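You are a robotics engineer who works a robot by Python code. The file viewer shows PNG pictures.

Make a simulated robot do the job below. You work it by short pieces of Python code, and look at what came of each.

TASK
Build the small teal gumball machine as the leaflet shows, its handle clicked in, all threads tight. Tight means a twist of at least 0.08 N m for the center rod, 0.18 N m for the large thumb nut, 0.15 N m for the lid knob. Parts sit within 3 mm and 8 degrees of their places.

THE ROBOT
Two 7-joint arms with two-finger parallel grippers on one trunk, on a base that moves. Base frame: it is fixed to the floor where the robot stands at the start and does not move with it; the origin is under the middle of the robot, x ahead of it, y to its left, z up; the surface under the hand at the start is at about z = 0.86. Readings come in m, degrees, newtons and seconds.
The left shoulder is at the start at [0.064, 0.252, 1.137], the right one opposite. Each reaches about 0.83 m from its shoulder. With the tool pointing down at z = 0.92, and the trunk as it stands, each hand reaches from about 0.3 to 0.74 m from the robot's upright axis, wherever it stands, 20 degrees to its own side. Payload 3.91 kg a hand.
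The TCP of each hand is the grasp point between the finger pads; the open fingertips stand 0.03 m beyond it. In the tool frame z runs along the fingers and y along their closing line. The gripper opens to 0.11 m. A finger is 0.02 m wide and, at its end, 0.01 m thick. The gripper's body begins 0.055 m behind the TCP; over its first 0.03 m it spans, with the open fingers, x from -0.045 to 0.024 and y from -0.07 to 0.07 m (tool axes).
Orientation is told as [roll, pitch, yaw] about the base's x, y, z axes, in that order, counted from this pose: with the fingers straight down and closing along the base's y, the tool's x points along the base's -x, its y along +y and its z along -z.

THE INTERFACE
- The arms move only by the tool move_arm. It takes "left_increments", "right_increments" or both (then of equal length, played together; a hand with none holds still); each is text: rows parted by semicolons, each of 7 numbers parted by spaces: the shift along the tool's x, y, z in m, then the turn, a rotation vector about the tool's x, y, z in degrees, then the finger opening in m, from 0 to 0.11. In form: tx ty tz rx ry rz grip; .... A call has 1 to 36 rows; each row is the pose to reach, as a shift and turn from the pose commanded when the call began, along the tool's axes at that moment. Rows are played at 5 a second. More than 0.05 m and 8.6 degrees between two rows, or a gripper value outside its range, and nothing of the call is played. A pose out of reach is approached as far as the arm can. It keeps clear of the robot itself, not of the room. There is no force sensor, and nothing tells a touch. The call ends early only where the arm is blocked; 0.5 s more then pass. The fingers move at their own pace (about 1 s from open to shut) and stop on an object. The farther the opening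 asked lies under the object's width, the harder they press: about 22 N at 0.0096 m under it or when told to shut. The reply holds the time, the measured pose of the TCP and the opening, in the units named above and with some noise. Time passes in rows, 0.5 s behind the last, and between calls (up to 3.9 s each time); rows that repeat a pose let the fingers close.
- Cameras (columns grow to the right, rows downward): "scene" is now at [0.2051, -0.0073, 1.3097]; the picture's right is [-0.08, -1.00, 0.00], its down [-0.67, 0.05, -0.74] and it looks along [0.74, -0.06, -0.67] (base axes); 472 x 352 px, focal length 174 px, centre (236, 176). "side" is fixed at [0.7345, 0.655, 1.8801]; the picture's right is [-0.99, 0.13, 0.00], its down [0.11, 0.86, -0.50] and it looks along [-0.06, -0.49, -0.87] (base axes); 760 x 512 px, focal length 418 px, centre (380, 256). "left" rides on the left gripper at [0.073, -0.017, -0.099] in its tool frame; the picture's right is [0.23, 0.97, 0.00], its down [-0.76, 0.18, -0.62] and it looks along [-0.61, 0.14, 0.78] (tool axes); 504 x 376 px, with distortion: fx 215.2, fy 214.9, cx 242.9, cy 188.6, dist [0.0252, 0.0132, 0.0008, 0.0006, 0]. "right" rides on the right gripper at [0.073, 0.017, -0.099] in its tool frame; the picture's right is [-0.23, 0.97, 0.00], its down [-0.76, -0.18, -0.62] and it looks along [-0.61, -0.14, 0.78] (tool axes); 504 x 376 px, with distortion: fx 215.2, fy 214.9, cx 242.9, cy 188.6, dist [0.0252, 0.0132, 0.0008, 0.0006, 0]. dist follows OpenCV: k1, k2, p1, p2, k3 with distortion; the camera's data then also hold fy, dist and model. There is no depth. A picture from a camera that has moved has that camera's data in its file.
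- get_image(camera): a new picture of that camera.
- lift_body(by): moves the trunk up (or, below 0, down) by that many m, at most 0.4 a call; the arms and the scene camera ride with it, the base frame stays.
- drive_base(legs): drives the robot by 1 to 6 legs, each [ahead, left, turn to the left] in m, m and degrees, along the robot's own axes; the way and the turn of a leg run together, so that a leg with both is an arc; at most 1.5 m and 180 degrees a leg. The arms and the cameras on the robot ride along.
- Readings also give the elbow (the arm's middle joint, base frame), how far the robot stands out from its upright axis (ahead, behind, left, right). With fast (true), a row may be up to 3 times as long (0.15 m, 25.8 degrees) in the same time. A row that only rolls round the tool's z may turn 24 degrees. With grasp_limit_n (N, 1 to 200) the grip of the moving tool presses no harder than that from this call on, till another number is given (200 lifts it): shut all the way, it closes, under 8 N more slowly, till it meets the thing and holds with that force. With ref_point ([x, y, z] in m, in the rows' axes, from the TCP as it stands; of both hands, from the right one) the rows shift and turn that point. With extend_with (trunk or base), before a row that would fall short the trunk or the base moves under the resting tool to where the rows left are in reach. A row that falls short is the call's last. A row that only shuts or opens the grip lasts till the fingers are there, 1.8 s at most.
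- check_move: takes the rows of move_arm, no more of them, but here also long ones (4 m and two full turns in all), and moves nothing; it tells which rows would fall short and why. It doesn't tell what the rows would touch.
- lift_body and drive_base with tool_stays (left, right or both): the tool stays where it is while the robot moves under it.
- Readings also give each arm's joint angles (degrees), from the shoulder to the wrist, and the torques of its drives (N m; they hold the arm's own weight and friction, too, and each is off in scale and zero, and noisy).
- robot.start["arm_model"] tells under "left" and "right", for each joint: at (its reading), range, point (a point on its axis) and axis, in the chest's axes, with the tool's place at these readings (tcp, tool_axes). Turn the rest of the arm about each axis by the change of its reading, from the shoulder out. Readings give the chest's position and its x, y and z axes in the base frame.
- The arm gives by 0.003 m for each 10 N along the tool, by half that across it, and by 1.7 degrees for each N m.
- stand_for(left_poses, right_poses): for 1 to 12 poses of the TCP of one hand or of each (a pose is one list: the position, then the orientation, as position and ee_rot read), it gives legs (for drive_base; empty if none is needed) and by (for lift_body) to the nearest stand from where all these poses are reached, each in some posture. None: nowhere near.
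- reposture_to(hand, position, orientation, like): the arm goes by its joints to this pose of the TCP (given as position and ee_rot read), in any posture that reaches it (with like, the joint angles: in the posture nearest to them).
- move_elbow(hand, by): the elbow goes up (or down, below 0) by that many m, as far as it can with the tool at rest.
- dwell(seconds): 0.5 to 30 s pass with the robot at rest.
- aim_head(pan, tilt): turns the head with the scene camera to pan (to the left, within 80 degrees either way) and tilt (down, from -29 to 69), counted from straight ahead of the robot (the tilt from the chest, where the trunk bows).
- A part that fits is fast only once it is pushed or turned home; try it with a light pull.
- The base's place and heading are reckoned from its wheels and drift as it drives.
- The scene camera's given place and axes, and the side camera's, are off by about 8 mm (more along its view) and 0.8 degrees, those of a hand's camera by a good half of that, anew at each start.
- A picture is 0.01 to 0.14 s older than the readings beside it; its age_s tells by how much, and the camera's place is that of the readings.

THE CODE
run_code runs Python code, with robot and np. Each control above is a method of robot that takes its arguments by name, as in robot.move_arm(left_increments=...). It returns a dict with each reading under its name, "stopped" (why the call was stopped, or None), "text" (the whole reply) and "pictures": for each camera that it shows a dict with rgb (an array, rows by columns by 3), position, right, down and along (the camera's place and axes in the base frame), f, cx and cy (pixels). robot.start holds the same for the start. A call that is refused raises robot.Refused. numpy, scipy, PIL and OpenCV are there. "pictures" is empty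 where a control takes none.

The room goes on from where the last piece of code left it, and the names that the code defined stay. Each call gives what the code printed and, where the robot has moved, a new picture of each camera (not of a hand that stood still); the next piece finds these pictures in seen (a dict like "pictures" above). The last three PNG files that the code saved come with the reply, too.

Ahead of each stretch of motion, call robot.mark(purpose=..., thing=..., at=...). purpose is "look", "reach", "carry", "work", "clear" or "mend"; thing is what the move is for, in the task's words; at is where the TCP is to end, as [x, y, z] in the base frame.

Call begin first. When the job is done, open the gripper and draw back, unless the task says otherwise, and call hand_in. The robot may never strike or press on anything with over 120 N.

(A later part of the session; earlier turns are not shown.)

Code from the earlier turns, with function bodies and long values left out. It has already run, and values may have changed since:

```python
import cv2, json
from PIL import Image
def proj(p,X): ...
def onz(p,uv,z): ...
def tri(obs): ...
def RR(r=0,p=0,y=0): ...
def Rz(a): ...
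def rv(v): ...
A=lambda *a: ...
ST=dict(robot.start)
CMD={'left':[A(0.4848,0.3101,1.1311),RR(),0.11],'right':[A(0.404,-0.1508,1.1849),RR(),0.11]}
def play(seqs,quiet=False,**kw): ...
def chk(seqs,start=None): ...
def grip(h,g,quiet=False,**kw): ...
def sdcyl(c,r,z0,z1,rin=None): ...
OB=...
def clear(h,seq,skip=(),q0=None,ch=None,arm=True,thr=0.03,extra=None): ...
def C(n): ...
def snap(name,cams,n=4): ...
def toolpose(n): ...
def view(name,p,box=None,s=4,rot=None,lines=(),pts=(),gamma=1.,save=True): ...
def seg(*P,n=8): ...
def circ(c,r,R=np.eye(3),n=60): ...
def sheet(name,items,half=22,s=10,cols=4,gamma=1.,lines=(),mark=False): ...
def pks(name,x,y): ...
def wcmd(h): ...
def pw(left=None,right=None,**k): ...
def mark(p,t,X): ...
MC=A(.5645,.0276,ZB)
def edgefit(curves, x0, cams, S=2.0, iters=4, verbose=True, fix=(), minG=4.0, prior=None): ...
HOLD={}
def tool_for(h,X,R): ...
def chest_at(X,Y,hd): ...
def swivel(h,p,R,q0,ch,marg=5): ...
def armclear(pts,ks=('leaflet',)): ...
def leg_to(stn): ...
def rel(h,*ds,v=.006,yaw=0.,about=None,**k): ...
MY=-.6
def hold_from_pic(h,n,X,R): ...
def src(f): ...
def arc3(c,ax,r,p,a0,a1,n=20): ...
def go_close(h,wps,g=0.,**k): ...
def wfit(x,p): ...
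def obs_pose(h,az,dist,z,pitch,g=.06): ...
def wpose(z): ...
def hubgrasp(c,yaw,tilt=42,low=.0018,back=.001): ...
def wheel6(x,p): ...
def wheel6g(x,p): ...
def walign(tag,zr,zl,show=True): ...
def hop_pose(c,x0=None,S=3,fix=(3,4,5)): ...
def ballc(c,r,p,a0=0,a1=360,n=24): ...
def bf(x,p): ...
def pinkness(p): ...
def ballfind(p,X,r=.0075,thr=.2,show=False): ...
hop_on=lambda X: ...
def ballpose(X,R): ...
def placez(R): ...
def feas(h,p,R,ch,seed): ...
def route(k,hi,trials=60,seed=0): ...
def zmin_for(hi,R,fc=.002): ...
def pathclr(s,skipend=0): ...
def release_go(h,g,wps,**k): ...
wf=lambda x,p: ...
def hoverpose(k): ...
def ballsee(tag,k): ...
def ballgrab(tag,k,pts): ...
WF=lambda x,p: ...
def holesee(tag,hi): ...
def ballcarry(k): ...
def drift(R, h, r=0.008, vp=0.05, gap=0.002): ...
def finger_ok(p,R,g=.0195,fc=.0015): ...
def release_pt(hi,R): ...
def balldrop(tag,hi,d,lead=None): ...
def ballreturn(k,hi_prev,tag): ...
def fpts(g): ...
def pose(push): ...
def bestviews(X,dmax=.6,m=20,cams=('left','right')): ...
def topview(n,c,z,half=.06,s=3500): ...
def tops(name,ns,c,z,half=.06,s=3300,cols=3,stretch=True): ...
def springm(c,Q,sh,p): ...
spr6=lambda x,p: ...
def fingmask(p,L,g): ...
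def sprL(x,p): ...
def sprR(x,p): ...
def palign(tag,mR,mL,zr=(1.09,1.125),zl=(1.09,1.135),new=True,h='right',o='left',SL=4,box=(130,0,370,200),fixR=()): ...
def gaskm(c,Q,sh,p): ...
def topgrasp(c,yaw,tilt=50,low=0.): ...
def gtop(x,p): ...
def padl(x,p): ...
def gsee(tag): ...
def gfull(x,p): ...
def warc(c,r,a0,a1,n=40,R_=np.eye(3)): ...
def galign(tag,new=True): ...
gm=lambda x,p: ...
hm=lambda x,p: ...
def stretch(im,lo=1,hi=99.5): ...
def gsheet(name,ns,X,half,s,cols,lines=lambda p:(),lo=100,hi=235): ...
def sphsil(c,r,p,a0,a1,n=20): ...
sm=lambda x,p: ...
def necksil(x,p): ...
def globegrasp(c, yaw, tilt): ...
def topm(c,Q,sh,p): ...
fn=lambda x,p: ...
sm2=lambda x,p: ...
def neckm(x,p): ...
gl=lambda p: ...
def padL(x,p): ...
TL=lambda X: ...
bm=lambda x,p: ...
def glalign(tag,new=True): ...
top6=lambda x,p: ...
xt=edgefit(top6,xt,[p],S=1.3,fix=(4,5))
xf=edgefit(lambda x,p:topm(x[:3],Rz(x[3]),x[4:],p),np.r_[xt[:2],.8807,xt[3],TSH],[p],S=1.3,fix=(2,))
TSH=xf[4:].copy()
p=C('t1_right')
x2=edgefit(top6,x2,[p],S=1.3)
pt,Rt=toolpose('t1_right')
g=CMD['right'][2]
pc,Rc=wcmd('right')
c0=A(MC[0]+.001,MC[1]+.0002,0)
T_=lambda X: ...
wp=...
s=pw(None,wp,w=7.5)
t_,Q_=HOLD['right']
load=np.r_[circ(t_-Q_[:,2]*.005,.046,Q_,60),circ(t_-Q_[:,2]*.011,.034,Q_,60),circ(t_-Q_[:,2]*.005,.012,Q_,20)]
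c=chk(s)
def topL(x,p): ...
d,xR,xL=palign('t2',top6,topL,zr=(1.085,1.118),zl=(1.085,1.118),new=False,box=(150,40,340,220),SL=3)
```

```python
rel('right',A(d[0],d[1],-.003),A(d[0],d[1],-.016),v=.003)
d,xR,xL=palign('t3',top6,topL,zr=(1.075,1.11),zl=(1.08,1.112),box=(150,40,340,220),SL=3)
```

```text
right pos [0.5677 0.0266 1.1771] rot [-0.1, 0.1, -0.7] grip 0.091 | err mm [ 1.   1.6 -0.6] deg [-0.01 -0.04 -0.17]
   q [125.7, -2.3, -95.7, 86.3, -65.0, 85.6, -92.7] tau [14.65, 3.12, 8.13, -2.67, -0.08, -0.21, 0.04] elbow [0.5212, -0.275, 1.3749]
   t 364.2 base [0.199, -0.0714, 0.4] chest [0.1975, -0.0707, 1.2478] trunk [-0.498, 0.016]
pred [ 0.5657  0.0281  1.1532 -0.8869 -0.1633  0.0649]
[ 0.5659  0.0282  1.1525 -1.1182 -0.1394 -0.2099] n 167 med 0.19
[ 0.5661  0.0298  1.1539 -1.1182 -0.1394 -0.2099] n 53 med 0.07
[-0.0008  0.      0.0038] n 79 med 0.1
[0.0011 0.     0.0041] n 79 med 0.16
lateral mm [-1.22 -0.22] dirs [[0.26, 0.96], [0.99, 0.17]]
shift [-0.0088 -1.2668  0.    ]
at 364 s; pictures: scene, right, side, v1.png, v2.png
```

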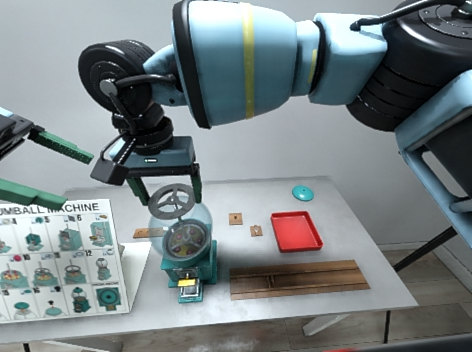

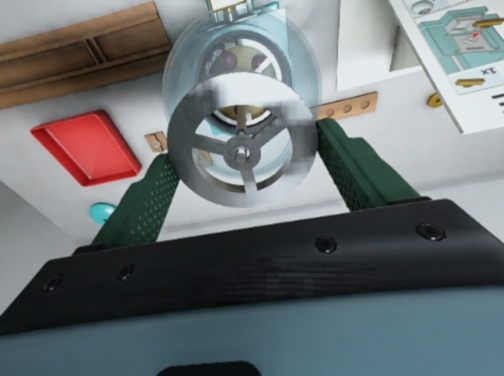

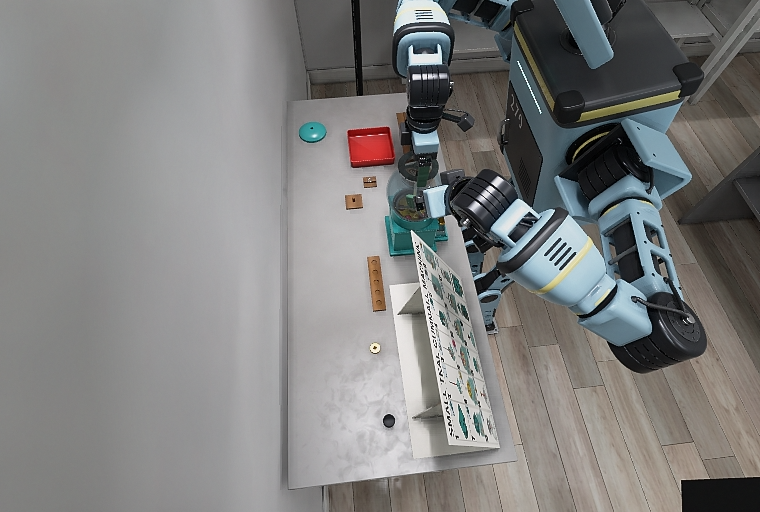

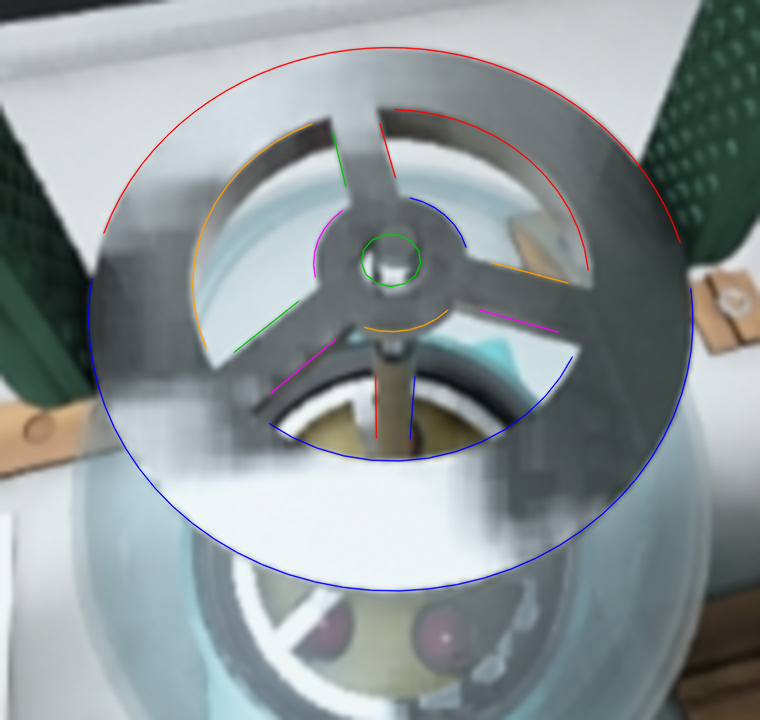

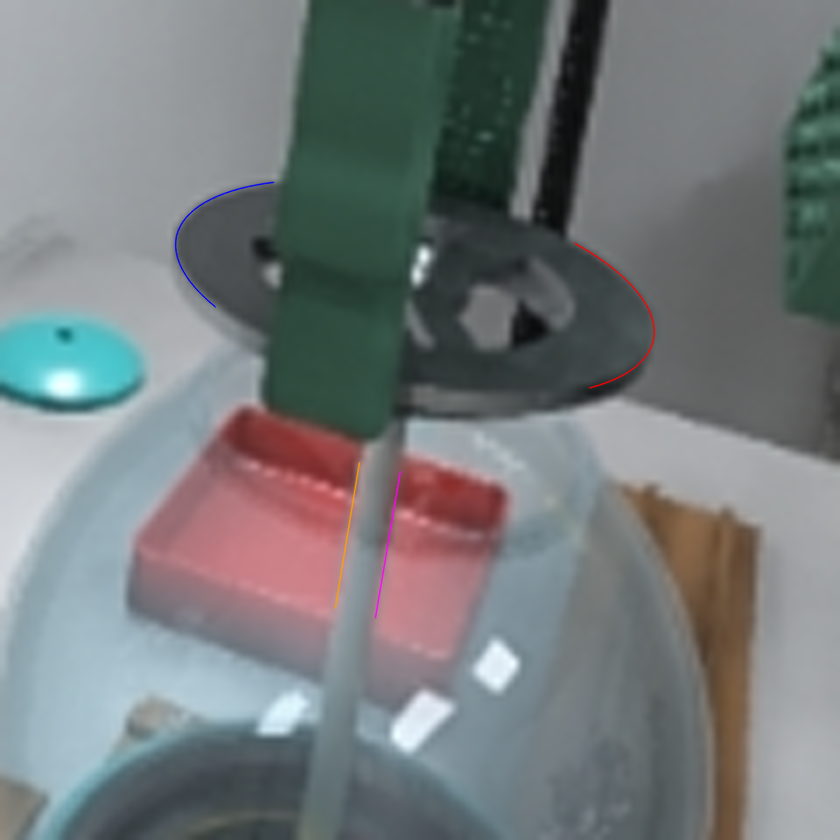

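```python
rel('right',A(0,-.0007,-.008),A(-.0002,-.0008,-.0222),v=.004)
d,xR,xL=palign('t4',top6,topL,zr=(1.05,1.09),zl=(1.06,1.095),box=(150,40,340,220),SL=3)
```

```text
right pos [0.5667 0.0246 1.1556] rot [-0.1, 0.1, -0.7] grip 0.091 | err mm [0.2 0.4 0.1] deg [-0.01 -0.04 -0.17]
   q [123.9, -2.2, -97.2, 87.9, -66.9, 83.6, -91.8] tau [14.45, 2.73, 7.69, -2.48, -0.12, -0.23, 0.08] elbow [0.5264, -0.2762, 1.3711]
   t 366.0 base [0.199, -0.0714, 0.4] chest [0.1976, -0.0708, 1.2478] trunk [-0.498, 0.016]
pred [ 0.5676  0.0267  1.1331 -0.895  -0.148  -0.1354]
[ 0.5678  0.0268  1.1325 -1.1518 -0.2493 -0.3879] n 165 med 0.2
[ 0.5661  0.0292  1.1319 -1.1518 -0.2493 -0.3879] n 55 med 0.09
[-0.0007  0.      0.0038] n 79 med 0.07
[0.0012 0.     0.004 ] n 70 med 0.19
lateral mm [-0.24 -0.11] dirs [[0.25, 0.97], [0.99, 0.17]]
shift [-0.0698 -0.2269  0.    ]
at 366 s; pictures: scene, right, side, v1.png, v2.png
```

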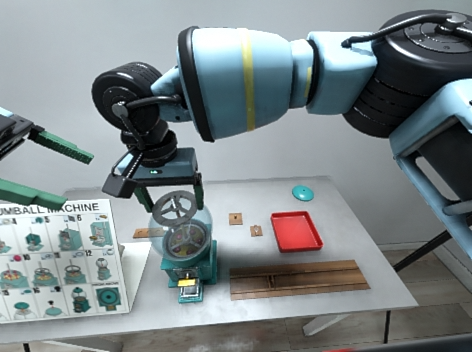

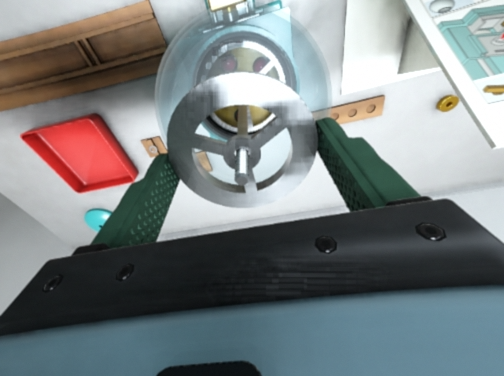

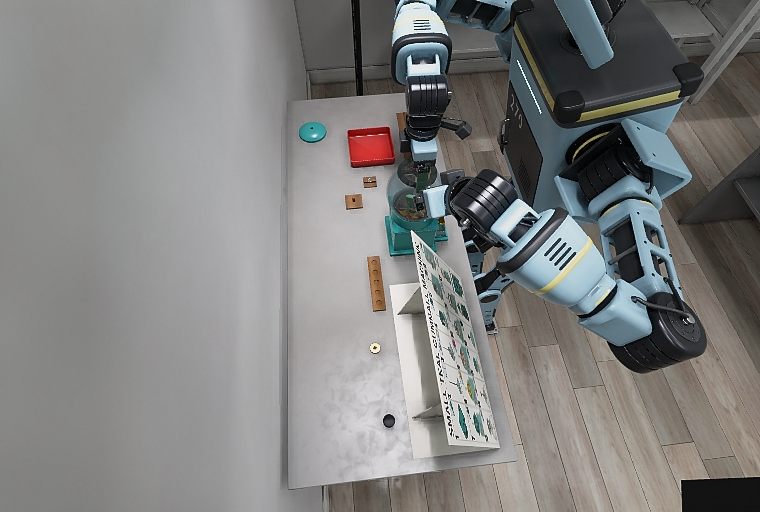

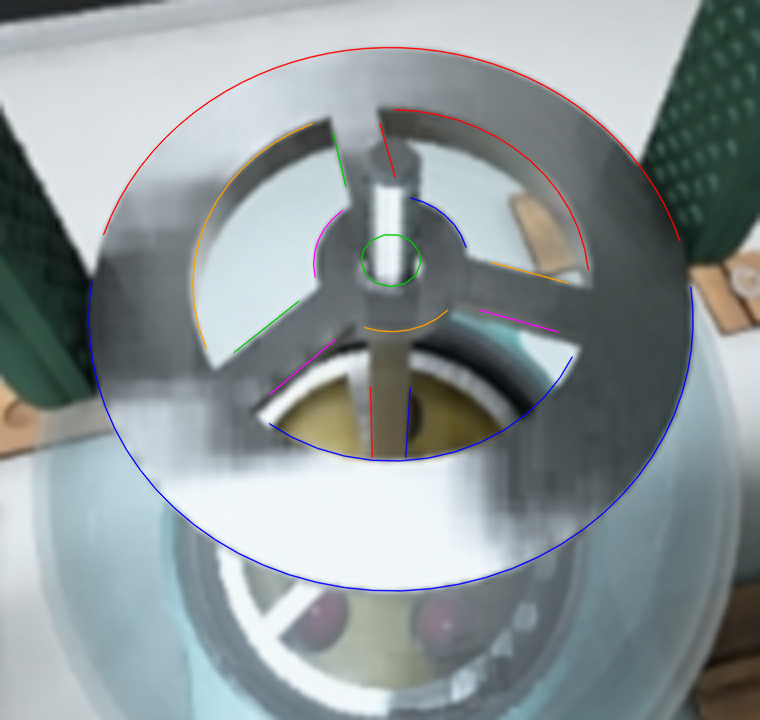

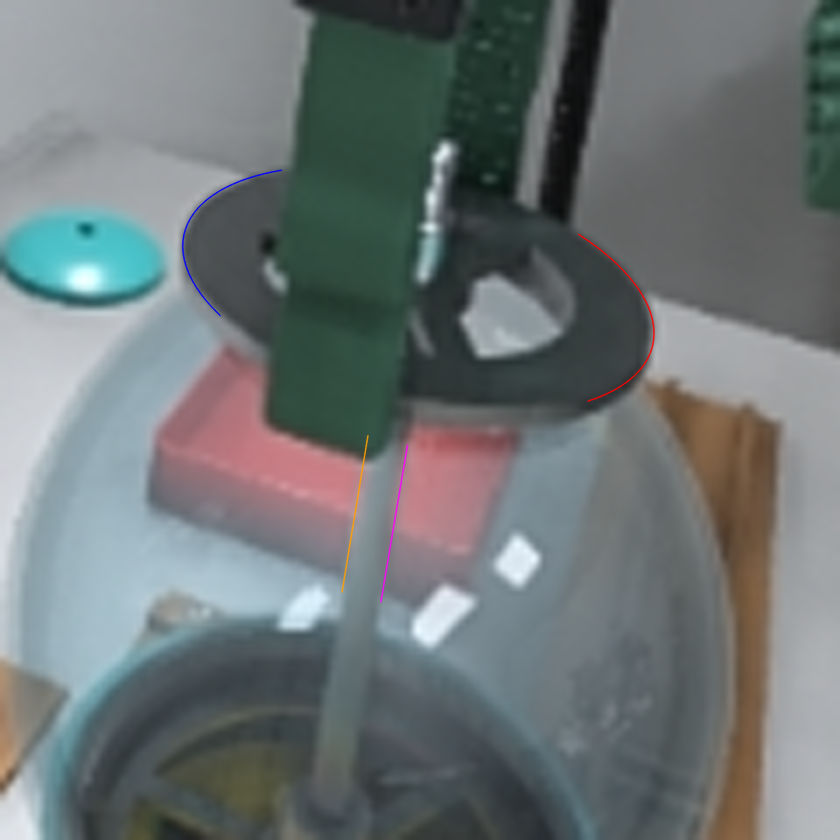

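```python
rel('right',A(0,-.0001,-.0042),v=.002)
d,xR,xL=palign('t5',top6,topL,zr=(1.05,1.09),zl=(1.06,1.095),box=(150,40,340,220),SL=3)
mark('clear','top ring',wcmd('right')[0]+A(0,0,.05))
grip('right',.104)
d,xR2,xL2=palign('t6',top6,topL,zr=(1.05,1.09),zl=(1.06,1.095),box=(150,40,340,220),SL=3); print('settle mm',(xR2[:3]-xR[:3])*1e3,(xL2[:3]-xL[:3])*1e3)
```

```text
right pos [0.5656 0.0253 1.1512] rot [-0.1, 0.1, -0.7] grip 0.091 | err mm [-0.9  1.2 -0.1] deg [-0.01 -0.04 -0.17]
   q [123.5, -2.2, -97.4, 88.1, -67.2, 83.2, -91.6] tau [14.71, 3.32, 8.12, -2.41, -0.06, -0.22, 0.06] elbow [0.5257, -0.2813, 1.3701]
   t 367.1 base [0.199, -0.0714, 0.4] chest [0.1975, -0.0708, 1.2478] trunk [-0.498, 0.016]
pred [ 0.5655  0.0283  1.1279 -0.9109 -0.0447 -0.0088]
[ 0.5658  0.0284  1.1272 -1.156  -0.0774 -0.3116] n 163 med 0.21
[ 0.5661  0.029   1.1279 -1.156  -0.0774 -0.3116] n 55 med 0.07
[0.0003 0.     0.0039] n 80 med 0.09
[0.0013 0.     0.0041] n 68 med 0.18
lateral mm [-0.27 -0.04] dirs [[0.26, 0.96], [0.99, 0.17]]
shift [ 0.0072 -0.2774  0.    ]
right pos [0.5669 0.0251 1.1501] rot [0.0, 0.1, -0.7] grip 0.1042 | err mm [ 0.4  1.  -1.2] deg [ 0.09 -0.04 -0.17]
   q [123.4, -2.2, -97.5, 88.2, -67.3, 83.1, -91.6] tau [14.52, 2.43, 8.02, -2.67, 0.01, -0.1, 0.04] elbow [0.5269, -0.2774, 1.3673]
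   t 367.7 base [0.199, -0.0714, 0.4] chest [0.1976, -0.0707, 1.2478] trunk [-0.498, 0.016]
pred [ 0.5666  0.027   1.1277 -0.9287 -0.0587 -0.0403]
[ 0.5667  0.027   1.1279 -0.9776  0.0191 -0.5229] n 170 med 0.19
[ 0.566   0.0291  1.1276 -0.9776  0.0191 -0.5229] n 55 med 0.07
[-0.0008  0.      0.0039] n 77 med 0.1
[0.0014 0.     0.0041] n 60 med 0.18
lateral mm [-0.24  0.15] dirs [[0.25, 0.97], [0.99, 0.17]]
shift [ 0.2043 -0.3038  0.    ]
settle mm [ 0.9882 -1.406   0.694 ] [-0.1056  0.0879 -0.2417]
at 368 s; pictures: scene, right, side, v1.png, v2.png
```

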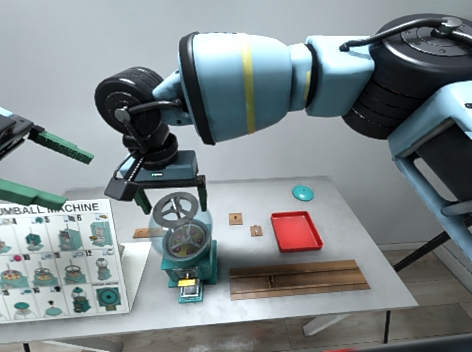

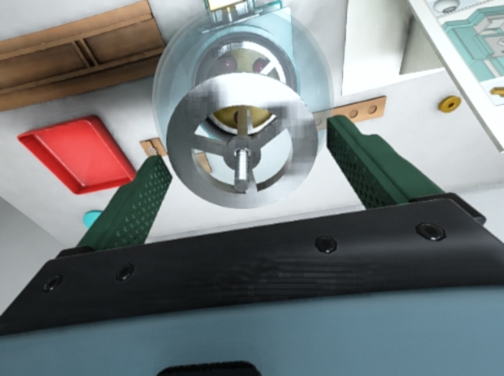

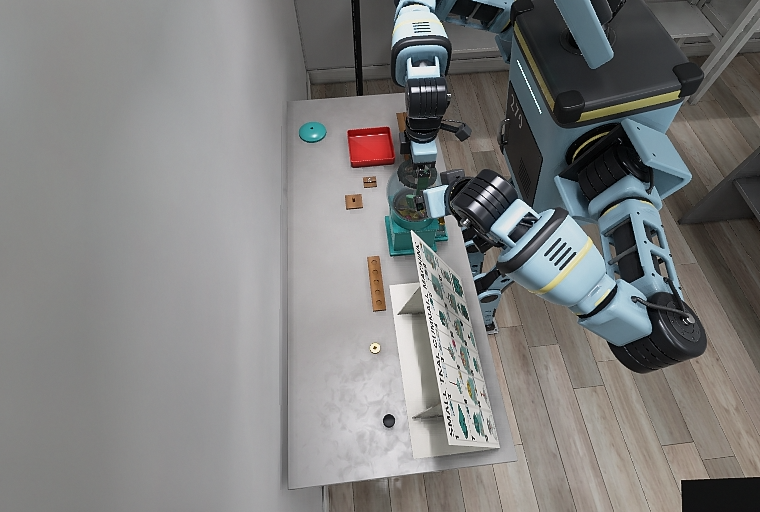

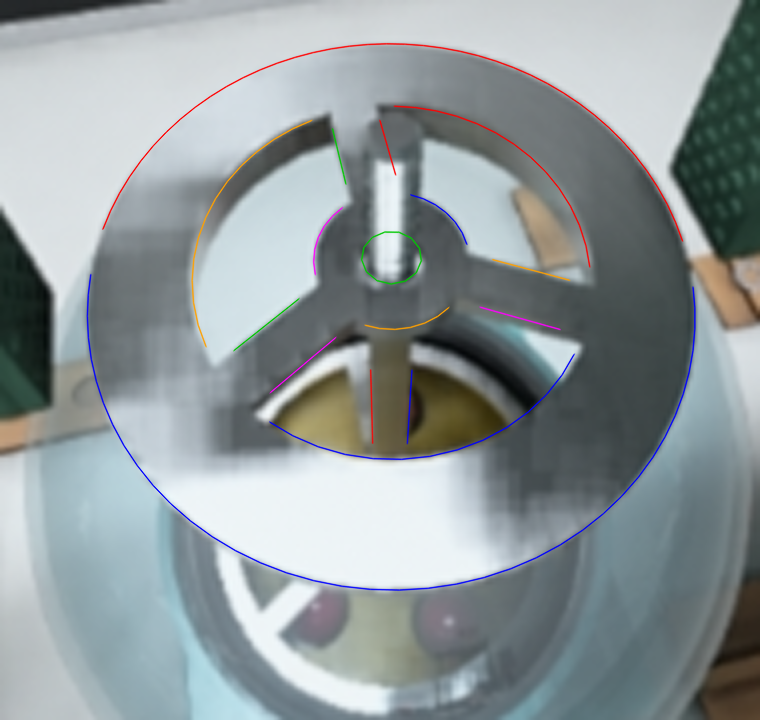

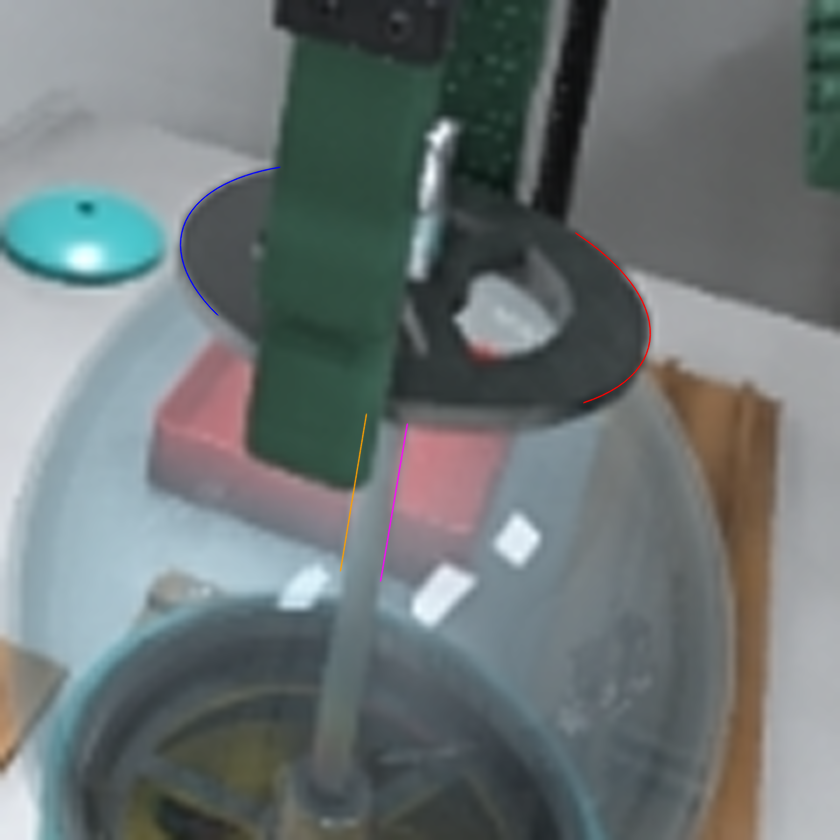

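```python
ZR=1.1277; OB['topring']=sdcyl(MC[:2],.046,1.1235,ZR)
WC=A(.659,-.180,.868)
its=bestviews(WC,dmax=.33,m=12); print(its[:24])
sheet('v1',[(t[1],WC) for t in its[:16]],half=22,s=7,cols=4)
NC=A(.70,.345,.866); its=bestviews(NC,dmax=.36,m=12); print(its[:24])
sheet('v2',[(t[1],NC) for t in its[:8]],half=36,s=4,cols=4)
```

```text
[(0.114, 'b1_right', [331.0, 38.0], 61), (0.197, 'b0_right', [338.0, 86.0], 52), (0.258, 'm0_right', [221.0, 148.0], 76)]
[(0.151, 'i3_left', [152.0, 105.0], 32), (0.175, 'b4g_right', [457.0, 117.0], 55), (0.189, 'b4_right', [437.0, 115.0], 58), (0.194, 'i2_left', [171.0, 86.0], 37), (0.215, 'b3_right', [472.0, 137.0], 48), (0.338, 'd3_left', [23.0, 118.0], 23)]
at 368 s; pictures: v1.png, v2.png
```

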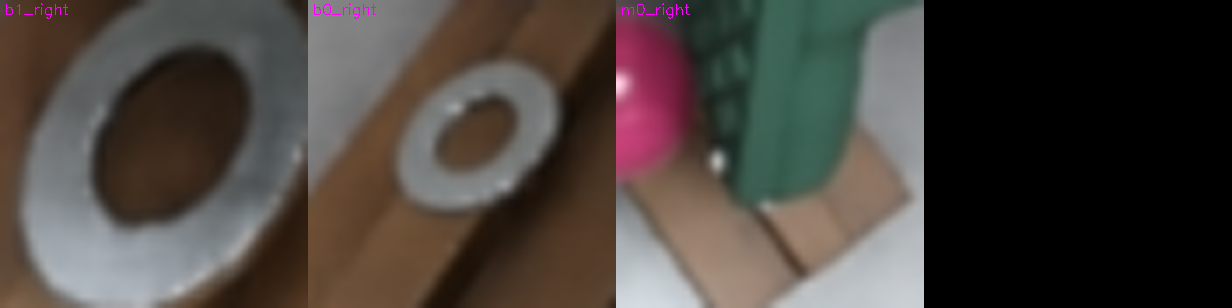

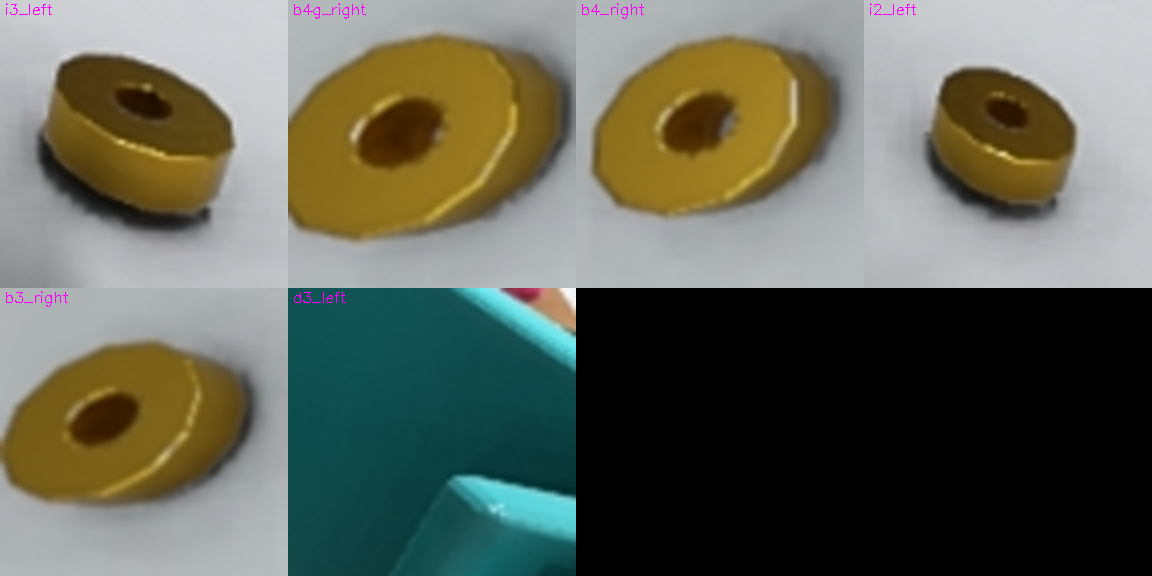

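```python
wm=lambda x,p:[circ(x[:3],x[3],n=40),circ(x[:3],x[4],n=24)]
def pickc(n,X,half=40,s=8):
    p=C(n); u=proj(p,X); return view('t'+n,p,(u[0]-half,u[1]-half,u[0]+half,u[1]+half),s=s,rot=True,save=False)
cams=[C('b1_right'),C('b0_right')]
X1=onz(cams[0],pks('v1',170,135)[1],.872) if False else None
sheet('v1',[('b1_right',WC),('b0_right',WC)],half=22,s=7,cols=2)
r_=tri([pks('v1',170,135),pks('v1',478,133)]) if True else None; print(r_)
```

```text
(array([ 0.6586, -0.1767,  0.8724]), [array([-1.1,  0.5]), array([ 0.6, -0.2])])
at 368 s; pictures: v1.png
```

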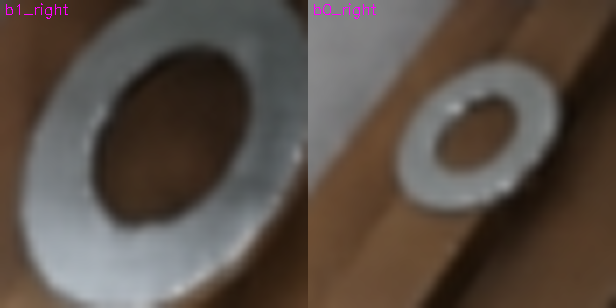

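```python
xw=edgefit(wm,[.6586,-.1767,.8724,.009,.0045],cams,S=3); xw=edgefit(wm,xw,cams,S=1.5)
for z in(.869,.871,.873):
    print(z,[np.round(edgefit(wm,np.r_[onz(p,proj(p,xw[:3]),z),xw[3:]],[p],S=1.5,fix=(2,),verbose=False),4) for p in cams])
WC=xw[:3].copy()
ns=['b1_right','b0_right','f11_right','h4_right','d4_right','q5_left','t4_right','h1_right']
ims=[]
for n in ns:
    p=C(n); u=proj(p,WC); k=max(int(.028/np.linalg.norm(WC-p['position'])*215*1.15),8); im=view('tmp',p,(u[0]-k,u[1]-k,u[0]+k,u[1]+k),s=max(1,round(190/k)),rot=True,save=False,lines=wm(xw,p)[:1],gamma=.8); im=cv2.resize(im,(380,380)); cv2.putText(im,n,(4,14),0,.5,(255,0,255),1); ims.append(im)
Image.fromarray(np.concatenate([np.concatenate(ims[:4],1),np.concatenate(ims[4:],1)],0)).save('v1.png')
def nutm(x,p):
    c=x[:3]; V=[c+x[3]*Rz(x[5]+30*k)[:,0] for k in range(13)]; e=p['position']-c
    L=[seg(V[k]*.85+V[k+1]*.15,V[k]*.15+V[k+1]*.85,n=5) for k in range(12)]+[circ(c,x[4],n=20)]
    return L
ncams=[C(n) for n in('i3_left','b4g_right','b4_right','i2_left','b3_right')]
sheet('v2',[(n,A(.70,.345,.866)) for n in('i3_left','b4g_right','b4_right','i2_left')],half=36,s=4,cols=4)
print(tri([pks('v2',143,103),pks('v2',397,131),pks('v2',697,124),pks('v2',1007,112)]))
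```

```text
[ 0.6586 -0.177   0.8723  0.0079  0.0043] n 124 med 0.3
[ 0.6586 -0.177   0.8723  0.0079  0.0043] n 125 med 0.31
0.869 [array([ 0.6579, -0.1787,  0.869 ,  0.0081,  0.0044]), array([ 0.657 , -0.1787,  0.869 ,  0.0082,  0.0042])]
0.871 [array([ 0.6583, -0.1777,  0.871 ,  0.008 ,  0.0043]), array([ 0.6578, -0.1774,  0.871 ,  0.0081,  0.0042])]
0.873 [array([ 0.6588, -0.1767,  0.873 ,  0.0078,  0.0042]), array([ 0.6586, -0.176 ,  0.873 ,  0.008 ,  0.0041])]
(array([0.7012, 0.3441, 0.8719]), [array([-0.1, -0. ]), array([-1.1,  1. ]), array([ 1. , -1.4]), array([0.4, 0.2])])
at 368 s; pictures: v1.png, v2.png
```

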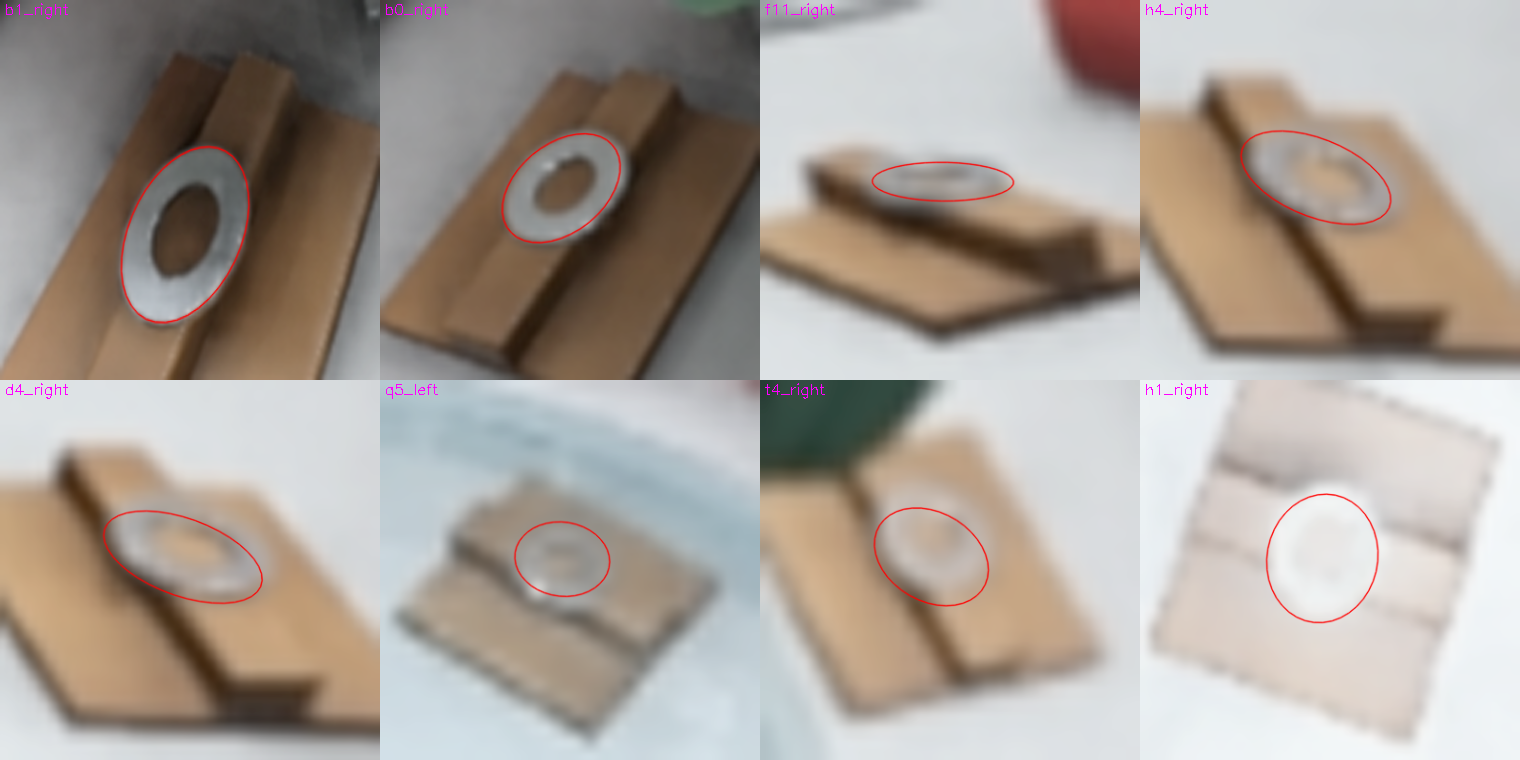

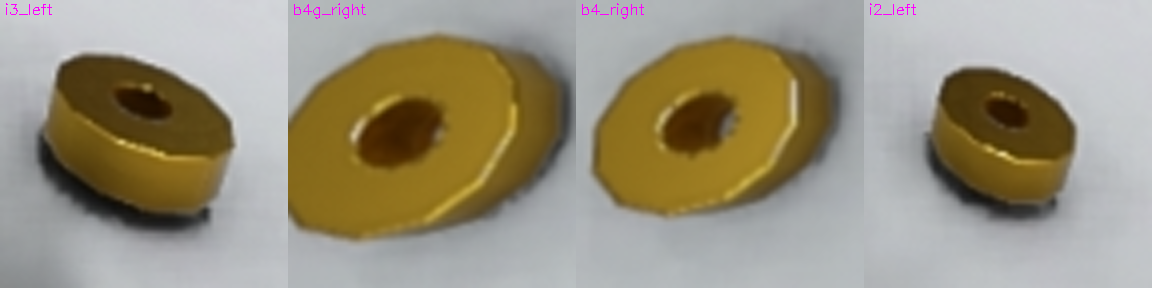

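```python
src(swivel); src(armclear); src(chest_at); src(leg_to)
for k in('leaflet','leafstand','knob','nut'):
    try: print(k,[np.round(c.cell_contents,3).tolist() if not callable(c.cell_contents) else 'f' for c in OB[k].__closure__])
    except Exception as e: print(k,e)
KC=A(.69,.517,.875); its=bestviews(KC,dmax=.5,m=12); print(its[:14])
sheet('v1',[(t[1],KC) for t in its[:8]],half=24,s=6,cols=4,gamma=.6)
print(ST['stands out'])
```

```text
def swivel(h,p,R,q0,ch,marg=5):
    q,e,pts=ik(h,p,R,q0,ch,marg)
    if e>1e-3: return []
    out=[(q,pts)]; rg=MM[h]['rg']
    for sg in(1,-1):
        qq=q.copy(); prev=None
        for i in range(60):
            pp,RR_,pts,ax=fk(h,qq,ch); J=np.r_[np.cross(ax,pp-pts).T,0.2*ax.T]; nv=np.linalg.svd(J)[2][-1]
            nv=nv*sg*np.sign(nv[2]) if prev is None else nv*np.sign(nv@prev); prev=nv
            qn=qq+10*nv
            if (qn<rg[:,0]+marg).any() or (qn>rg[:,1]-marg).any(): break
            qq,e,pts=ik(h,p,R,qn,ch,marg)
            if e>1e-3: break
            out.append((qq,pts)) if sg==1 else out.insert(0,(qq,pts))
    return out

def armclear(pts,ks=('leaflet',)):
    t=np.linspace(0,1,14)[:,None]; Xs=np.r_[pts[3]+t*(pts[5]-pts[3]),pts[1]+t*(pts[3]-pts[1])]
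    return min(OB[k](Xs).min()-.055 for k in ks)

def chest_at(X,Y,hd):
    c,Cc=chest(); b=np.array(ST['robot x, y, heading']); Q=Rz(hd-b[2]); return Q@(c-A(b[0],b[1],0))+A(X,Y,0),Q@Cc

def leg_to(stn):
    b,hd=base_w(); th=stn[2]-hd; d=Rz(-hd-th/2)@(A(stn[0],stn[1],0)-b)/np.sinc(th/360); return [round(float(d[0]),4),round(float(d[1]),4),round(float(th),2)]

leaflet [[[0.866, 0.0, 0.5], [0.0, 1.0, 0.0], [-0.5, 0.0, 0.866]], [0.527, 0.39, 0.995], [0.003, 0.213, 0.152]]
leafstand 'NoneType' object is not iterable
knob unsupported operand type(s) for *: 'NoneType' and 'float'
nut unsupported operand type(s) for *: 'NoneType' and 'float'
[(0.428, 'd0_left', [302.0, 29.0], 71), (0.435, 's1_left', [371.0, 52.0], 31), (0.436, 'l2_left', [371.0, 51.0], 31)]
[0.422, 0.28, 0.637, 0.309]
at 368 s; pictures: v1.png
```

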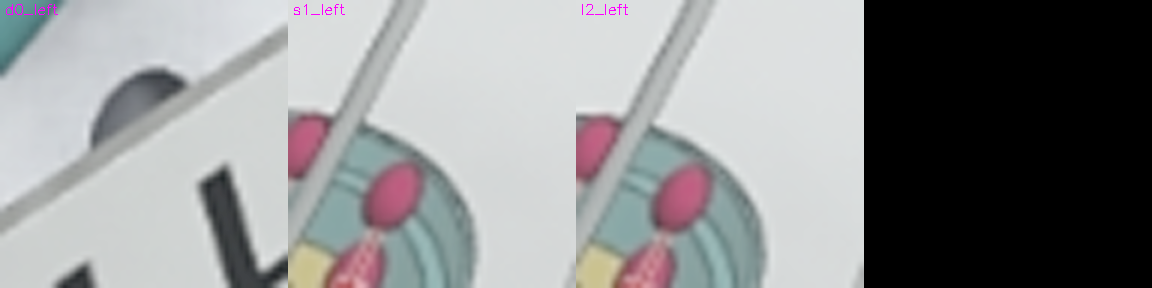

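```python
NC=A(.7012,.3441,.8715)
p=C('q0_side'); print('knob by side cam',onz(p,A(389,420),.88))
def bestpose(h,stn,p_,R_,seed):
    ch=chest_at(*stn); al=swivel(h,p_,R_,seed,ch,marg=5)
    if not al: return None
    sc=[armclear(a[1]) for a in al]; i=int(np.argmax(sc)); return sc[i],al[i][0],al[i][1]
Rv=RR(0,0,-90)
seed=A(110,20,-110,70,110,-70,-30)
for nm,tp in(('nut',A(.7012,.3441,.892)),('knob',A(.69,.517,.90))):
  print(nm)
  for stn in[(.2,-.07,0),(.22,.05,0),(.22,.15,0),(.22,.25,0),(.22,.35,0),(.22,.15,-20),(.22,.25,-20),(.22,.35,-20),(.217,.417,-28.6),(.22,.25,-40)]:
    r_=bestpose('left',stn,tp,Rv,seed)
    print(stn,None if r_ is None else (round(r_[0]*1e3),np.round(r_[1]).astype(int).tolist(),np.round(r_[2][3],2).tolist(),np.round(r_[2][5],2).tolist()))
```

```text
knob by side cam [0.689  0.5163 0.88  ]
nut
(0.2, -0.07, 0) (-32, [110, 48, -135, 79, 106, -54, -67], [0.46, 0.42, 1.26], [0.7, 0.34, 1.08])
(0.22, 0.05, 0) (-17, [112, 39, -137, 91, 100, -51, -45], [0.51, 0.49, 1.27], [0.7, 0.34, 1.08])
(0.22, 0.15, 0) (-2, [114, 23, -141, 91, 106, -45, -34], [0.55, 0.51, 1.29], [0.7, 0.34, 1.08])
(0.22, 0.25, 0) (2, [112, 9, -138, 84, 111, -46, -28], [0.57, 0.53, 1.29], [0.7, 0.34, 1.08])
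(0.22, 0.35, 0) (-1, [111, -8, -141, 72, 124, -47, -29], [0.57, 0.54, 1.28], [0.7, 0.34, 1.08])
(0.22, 0.15, -20) (9, [116, 57, -139, 111, 83, -53, -17], [0.6, 0.57, 1.27], [0.7, 0.34, 1.08])
(0.22, 0.25, -20) (24, [113, 41, -136, 106, 88, -51, -7], [0.64, 0.58, 1.28], [0.7, 0.34, 1.08])
(0.22, 0.35, -20) (29, [113, 22, -137, 96, 100, -47, -4], [0.66, 0.57, 1.29], [0.7, 0.34, 1.08])
(0.217, 0.417, -28.6) (37, [110, 25, -132, 95, 96, -51, 3], [0.69, 0.59, 1.27], [0.7, 0.34, 1.08])
(0.22, 0.25, -40) (36, [117, 75, -140, 124, 72, -59, 2], [0.68, 0.6, 1.25], [0.7, 0.34, 1.08])
knob
(0.2, -0.07, 0) (-20, [107, 19, 140, 54, -131, -55, -147], [0.53, 0.31, 1.25], [0.69, 0.52, 1.09])
(0.22, 0.05, 0) (-36, [113, 57, -137, 82, 104, -54, -72], [0.44, 0.57, 1.26], [0.69, 0.52, 1.09])
(0.22, 0.15, 0) (-27, [114, 49, -138, 92, 99, -52, -54], [0.47, 0.64, 1.27], [0.69, 0.52, 1.09])
(0.22, 0.25, 0) (-16, [114, 37, -137, 95, 99, -50, -39], [0.52, 0.69, 1.28], [0.69, 0.52, 1.09])
(0.22, 0.35, 0) (-3, [116, 20, -140, 93, 106, -45, -30], [0.55, 0.7, 1.3], [0.69, 0.52, 1.09])
(0.22, 0.15, -20) (-37, [125, 89, -142, 109, 80, -63, -47], [0.47, 0.68, 1.23], [0.69, 0.52, 1.09])
(0.22, 0.25, -20) (-13, [120, 72, -142, 114, 81, -57, -27], [0.55, 0.73, 1.26], [0.69, 0.52, 1.09])
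(0.22, 0.35, -20) (9, [116, 54, -139, 114, 83, -53, -12], [0.61, 0.75, 1.28], [0.69, 0.52, 1.09])
(0.217, 0.417, -28.6) (23, [118, 55, -141, 117, 81, -53, 0], [0.66, 0.76, 1.28], [0.69, 0.52, 1.09])
(0.22, 0.25, -40) (30, [-36, 141, -39, 127, -62, -9, 139], [0.69, 0.48, 1.4], [0.69, 0.52, 1.09])
at 368 s; pictures: none, as the robot has not moved
```

```python
def scanR(tp,stn,yaw=0):
    ch=chest_at(*stn); al=swivel('right',tp,RR(0,0,yaw),A(100,30,-100,90,-90,70,-100),ch,marg=5)
    if not al: return None
    sc=[armclear(a[1],('leaflet','rod','globe','topring','wall')) for a in al]; i=int(np.argmax(sc)); return sc[i],al[i][0],al[i][1],[(int(a[0][2]),round(c*1e3)) for a,c in zip(al,sc)][::3]
for nm,tp,sts in(('nut',A(.7012,.3441,.892),[(.229,.11,18),(.229,.15,25),(.229,.11,35),(.229,.18,35),(.229,.25,25),(.229,.25,35)]),('knob',A(.69,.517,.90),[(.229,.28,25),(.229,.33,25),(.229,.28,35),(.229,.35,35),(.229,.42,30)])):
  print(nm)
  for stn in sts:
    r_=scanR(tp,stn,70)
    print(stn,None if r_ is None else (round(r_[0]*1e3),np.round(r_[1]).astype(int).tolist(),np.round(r_[2][1],2).tolist(),np.round(r_[2][3],2).tolist(),r_[3]))
print(robot.stand_for(right_poses=[[.7012,.3441,.892,0,0,70]])['text'])
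```

```text
nut
(0.229, 0.11, 18) None
(0.229, 0.15, 25) (22, [105, 0, -129, 67, -69, 56, -166], [0.35, -0.07, 1.24], [0.65, 0.09, 1.25], [(-129, 22), (-111, -2), (-92, -38)])
(0.229, 0.11, 35) (32, [106, 8, -130, 71, -70, 55, -160], [0.39, -0.09, 1.24], [0.67, 0.09, 1.25], [(-141, 29), (-124, 25), (-105, -2), (-85, -25), (-66, -61)])
(0.229, 0.18, 35) (40, [109, 18, -132, 87, -78, 51, -153], [0.39, -0.02, 1.24], [0.7, 0.1, 1.27], [(-137, 39), (-120, 24), (-100, -10), (-80, -43), (-61, -73)])
(0.229, 0.25, 25) (34, [106, 19, -126, 89, -84, 55, -158], [0.35, 0.03, 1.24], [0.68, 0.09, 1.25], [(-137, 33), (-120, 29), (-101, -15), (-81, -50)])
(0.229, 0.25, 35) (44, [108, 32, -129, 100, -90, 54, -149], [0.39, 0.05, 1.24], [0.72, 0.09, 1.26], [(-140, 42), (-122, 36), (-102, 1), (-82, -34), (-61, -64)])
knob
(0.229, 0.28, 25) (7, [101, -5, -123, 58, -72, 63, -167], [0.35, 0.06, 1.24], [0.63, 0.25, 1.22], [(-122, 7), (-104, -2)])
(0.229, 0.33, 25) (19, [104, 4, -124, 72, -76, 59, -161], [0.35, 0.11, 1.24], [0.65, 0.25, 1.24], [(-134, 18), (-117, 19), (-99, -1), (-80, -48)])
(0.229, 0.28, 35) (28, [97, 13, -112, 73, -87, 67, -155], [0.39, 0.08, 1.24], [0.68, 0.23, 1.21], [(-140, 22), (-123, 27), (-105, 21), (-85, -22), (-66, -50)])
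(0.229, 0.35, 35) (34, [99, 25, -114, 90, -92, 65, -150], [0.39, 0.15, 1.24], [0.71, 0.24, 1.22], [(-137, 30), (-119, 33), (-100, 16), (-80, -28), (-61, -51)])
(0.229, 0.42, 30) (32, [100, 30, -115, 97, -95, 65, -151], [0.37, 0.21, 1.24], [0.7, 0.24, 1.22], [(-138, 29), (-121, 32), (-101, 16), (-81, -33), (-62, -54)])
legs: [[0.075, 0.3, 0.0]]
by: -0.1
at 368 s; pictures: scene, side
```

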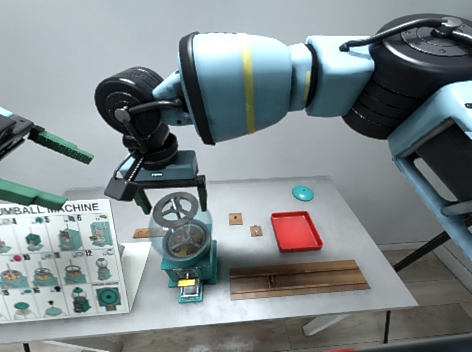

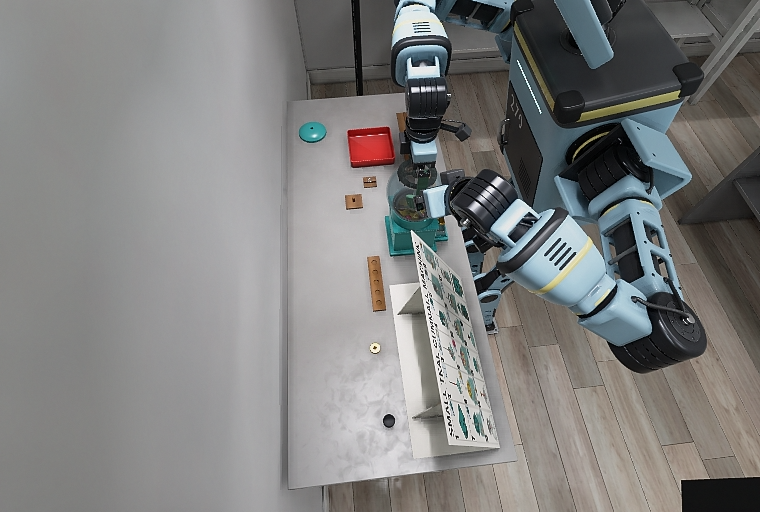

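```python
pc,Rc=wcmd('right'); Rv=RR(0,0,0); hovW=A(WC[0],WC[1],WC[2]+.012+.0293)
wp=[(pc+A(0.003,0,.035),Rc,.1,.018),(pc+A(.03,-.05,.06),Rv,.08,.03),(A(.65,-.165,1.08),Rv,.04,.04),(hovW+A(0,0,.04),Rv,.026,.035),(hovW,Rv,.026,.018)]
s=pw(None,wp,w=7.5); clear('right',s['right'],skip=('table',),thr=.03); c=chk(s); print(c); assert 'every row' in c
mark('reach','washer',hovW-A(0,0,.016)); play(s)
snap('w0',['right','left','scene'],n=6); p=C('w0_right'); pt,Rt=toolpose('w0_right')
view('v1',p,(190,90,300,190),s=10,rot=True,lines=wm(xw,p),gamma=.8)
view('v2','w0_left',(150,20,320,170),s=7,rot=True)
```

```text
right 17 rows; near: {'finger-topring': (4, 0), 'finger-globe': (11, 0), 'finger-washer': (14, 16), 'finger-rod': (19, 3)} q [ 101.   24. -114.   93.  -92.   66. -110.]
every row is in reach
right pos [ 0.6573 -0.1782  0.912 ] rot [0.2, 0.0, -0.1] grip 0.0262 | err mm [-0.8  1.5 -1.6] deg [ 0.2  -0.   -0.06]
   q [100.9, 23.8, -114.8, 93.0, -91.6, 65.0, -110.2] tau [17.08, -0.67, 8.07, 0.21, -0.12, -0.21, 0.07] elbow [0.5339, -0.431, 1.2308]
   t 371.4 base [0.199, -0.0714, 0.4] chest [0.1974, -0.0704, 1.2502] trunk [-0.498, 0.016]
at 371 s; pictures: scene, right, side, v1.png, v2.png
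```

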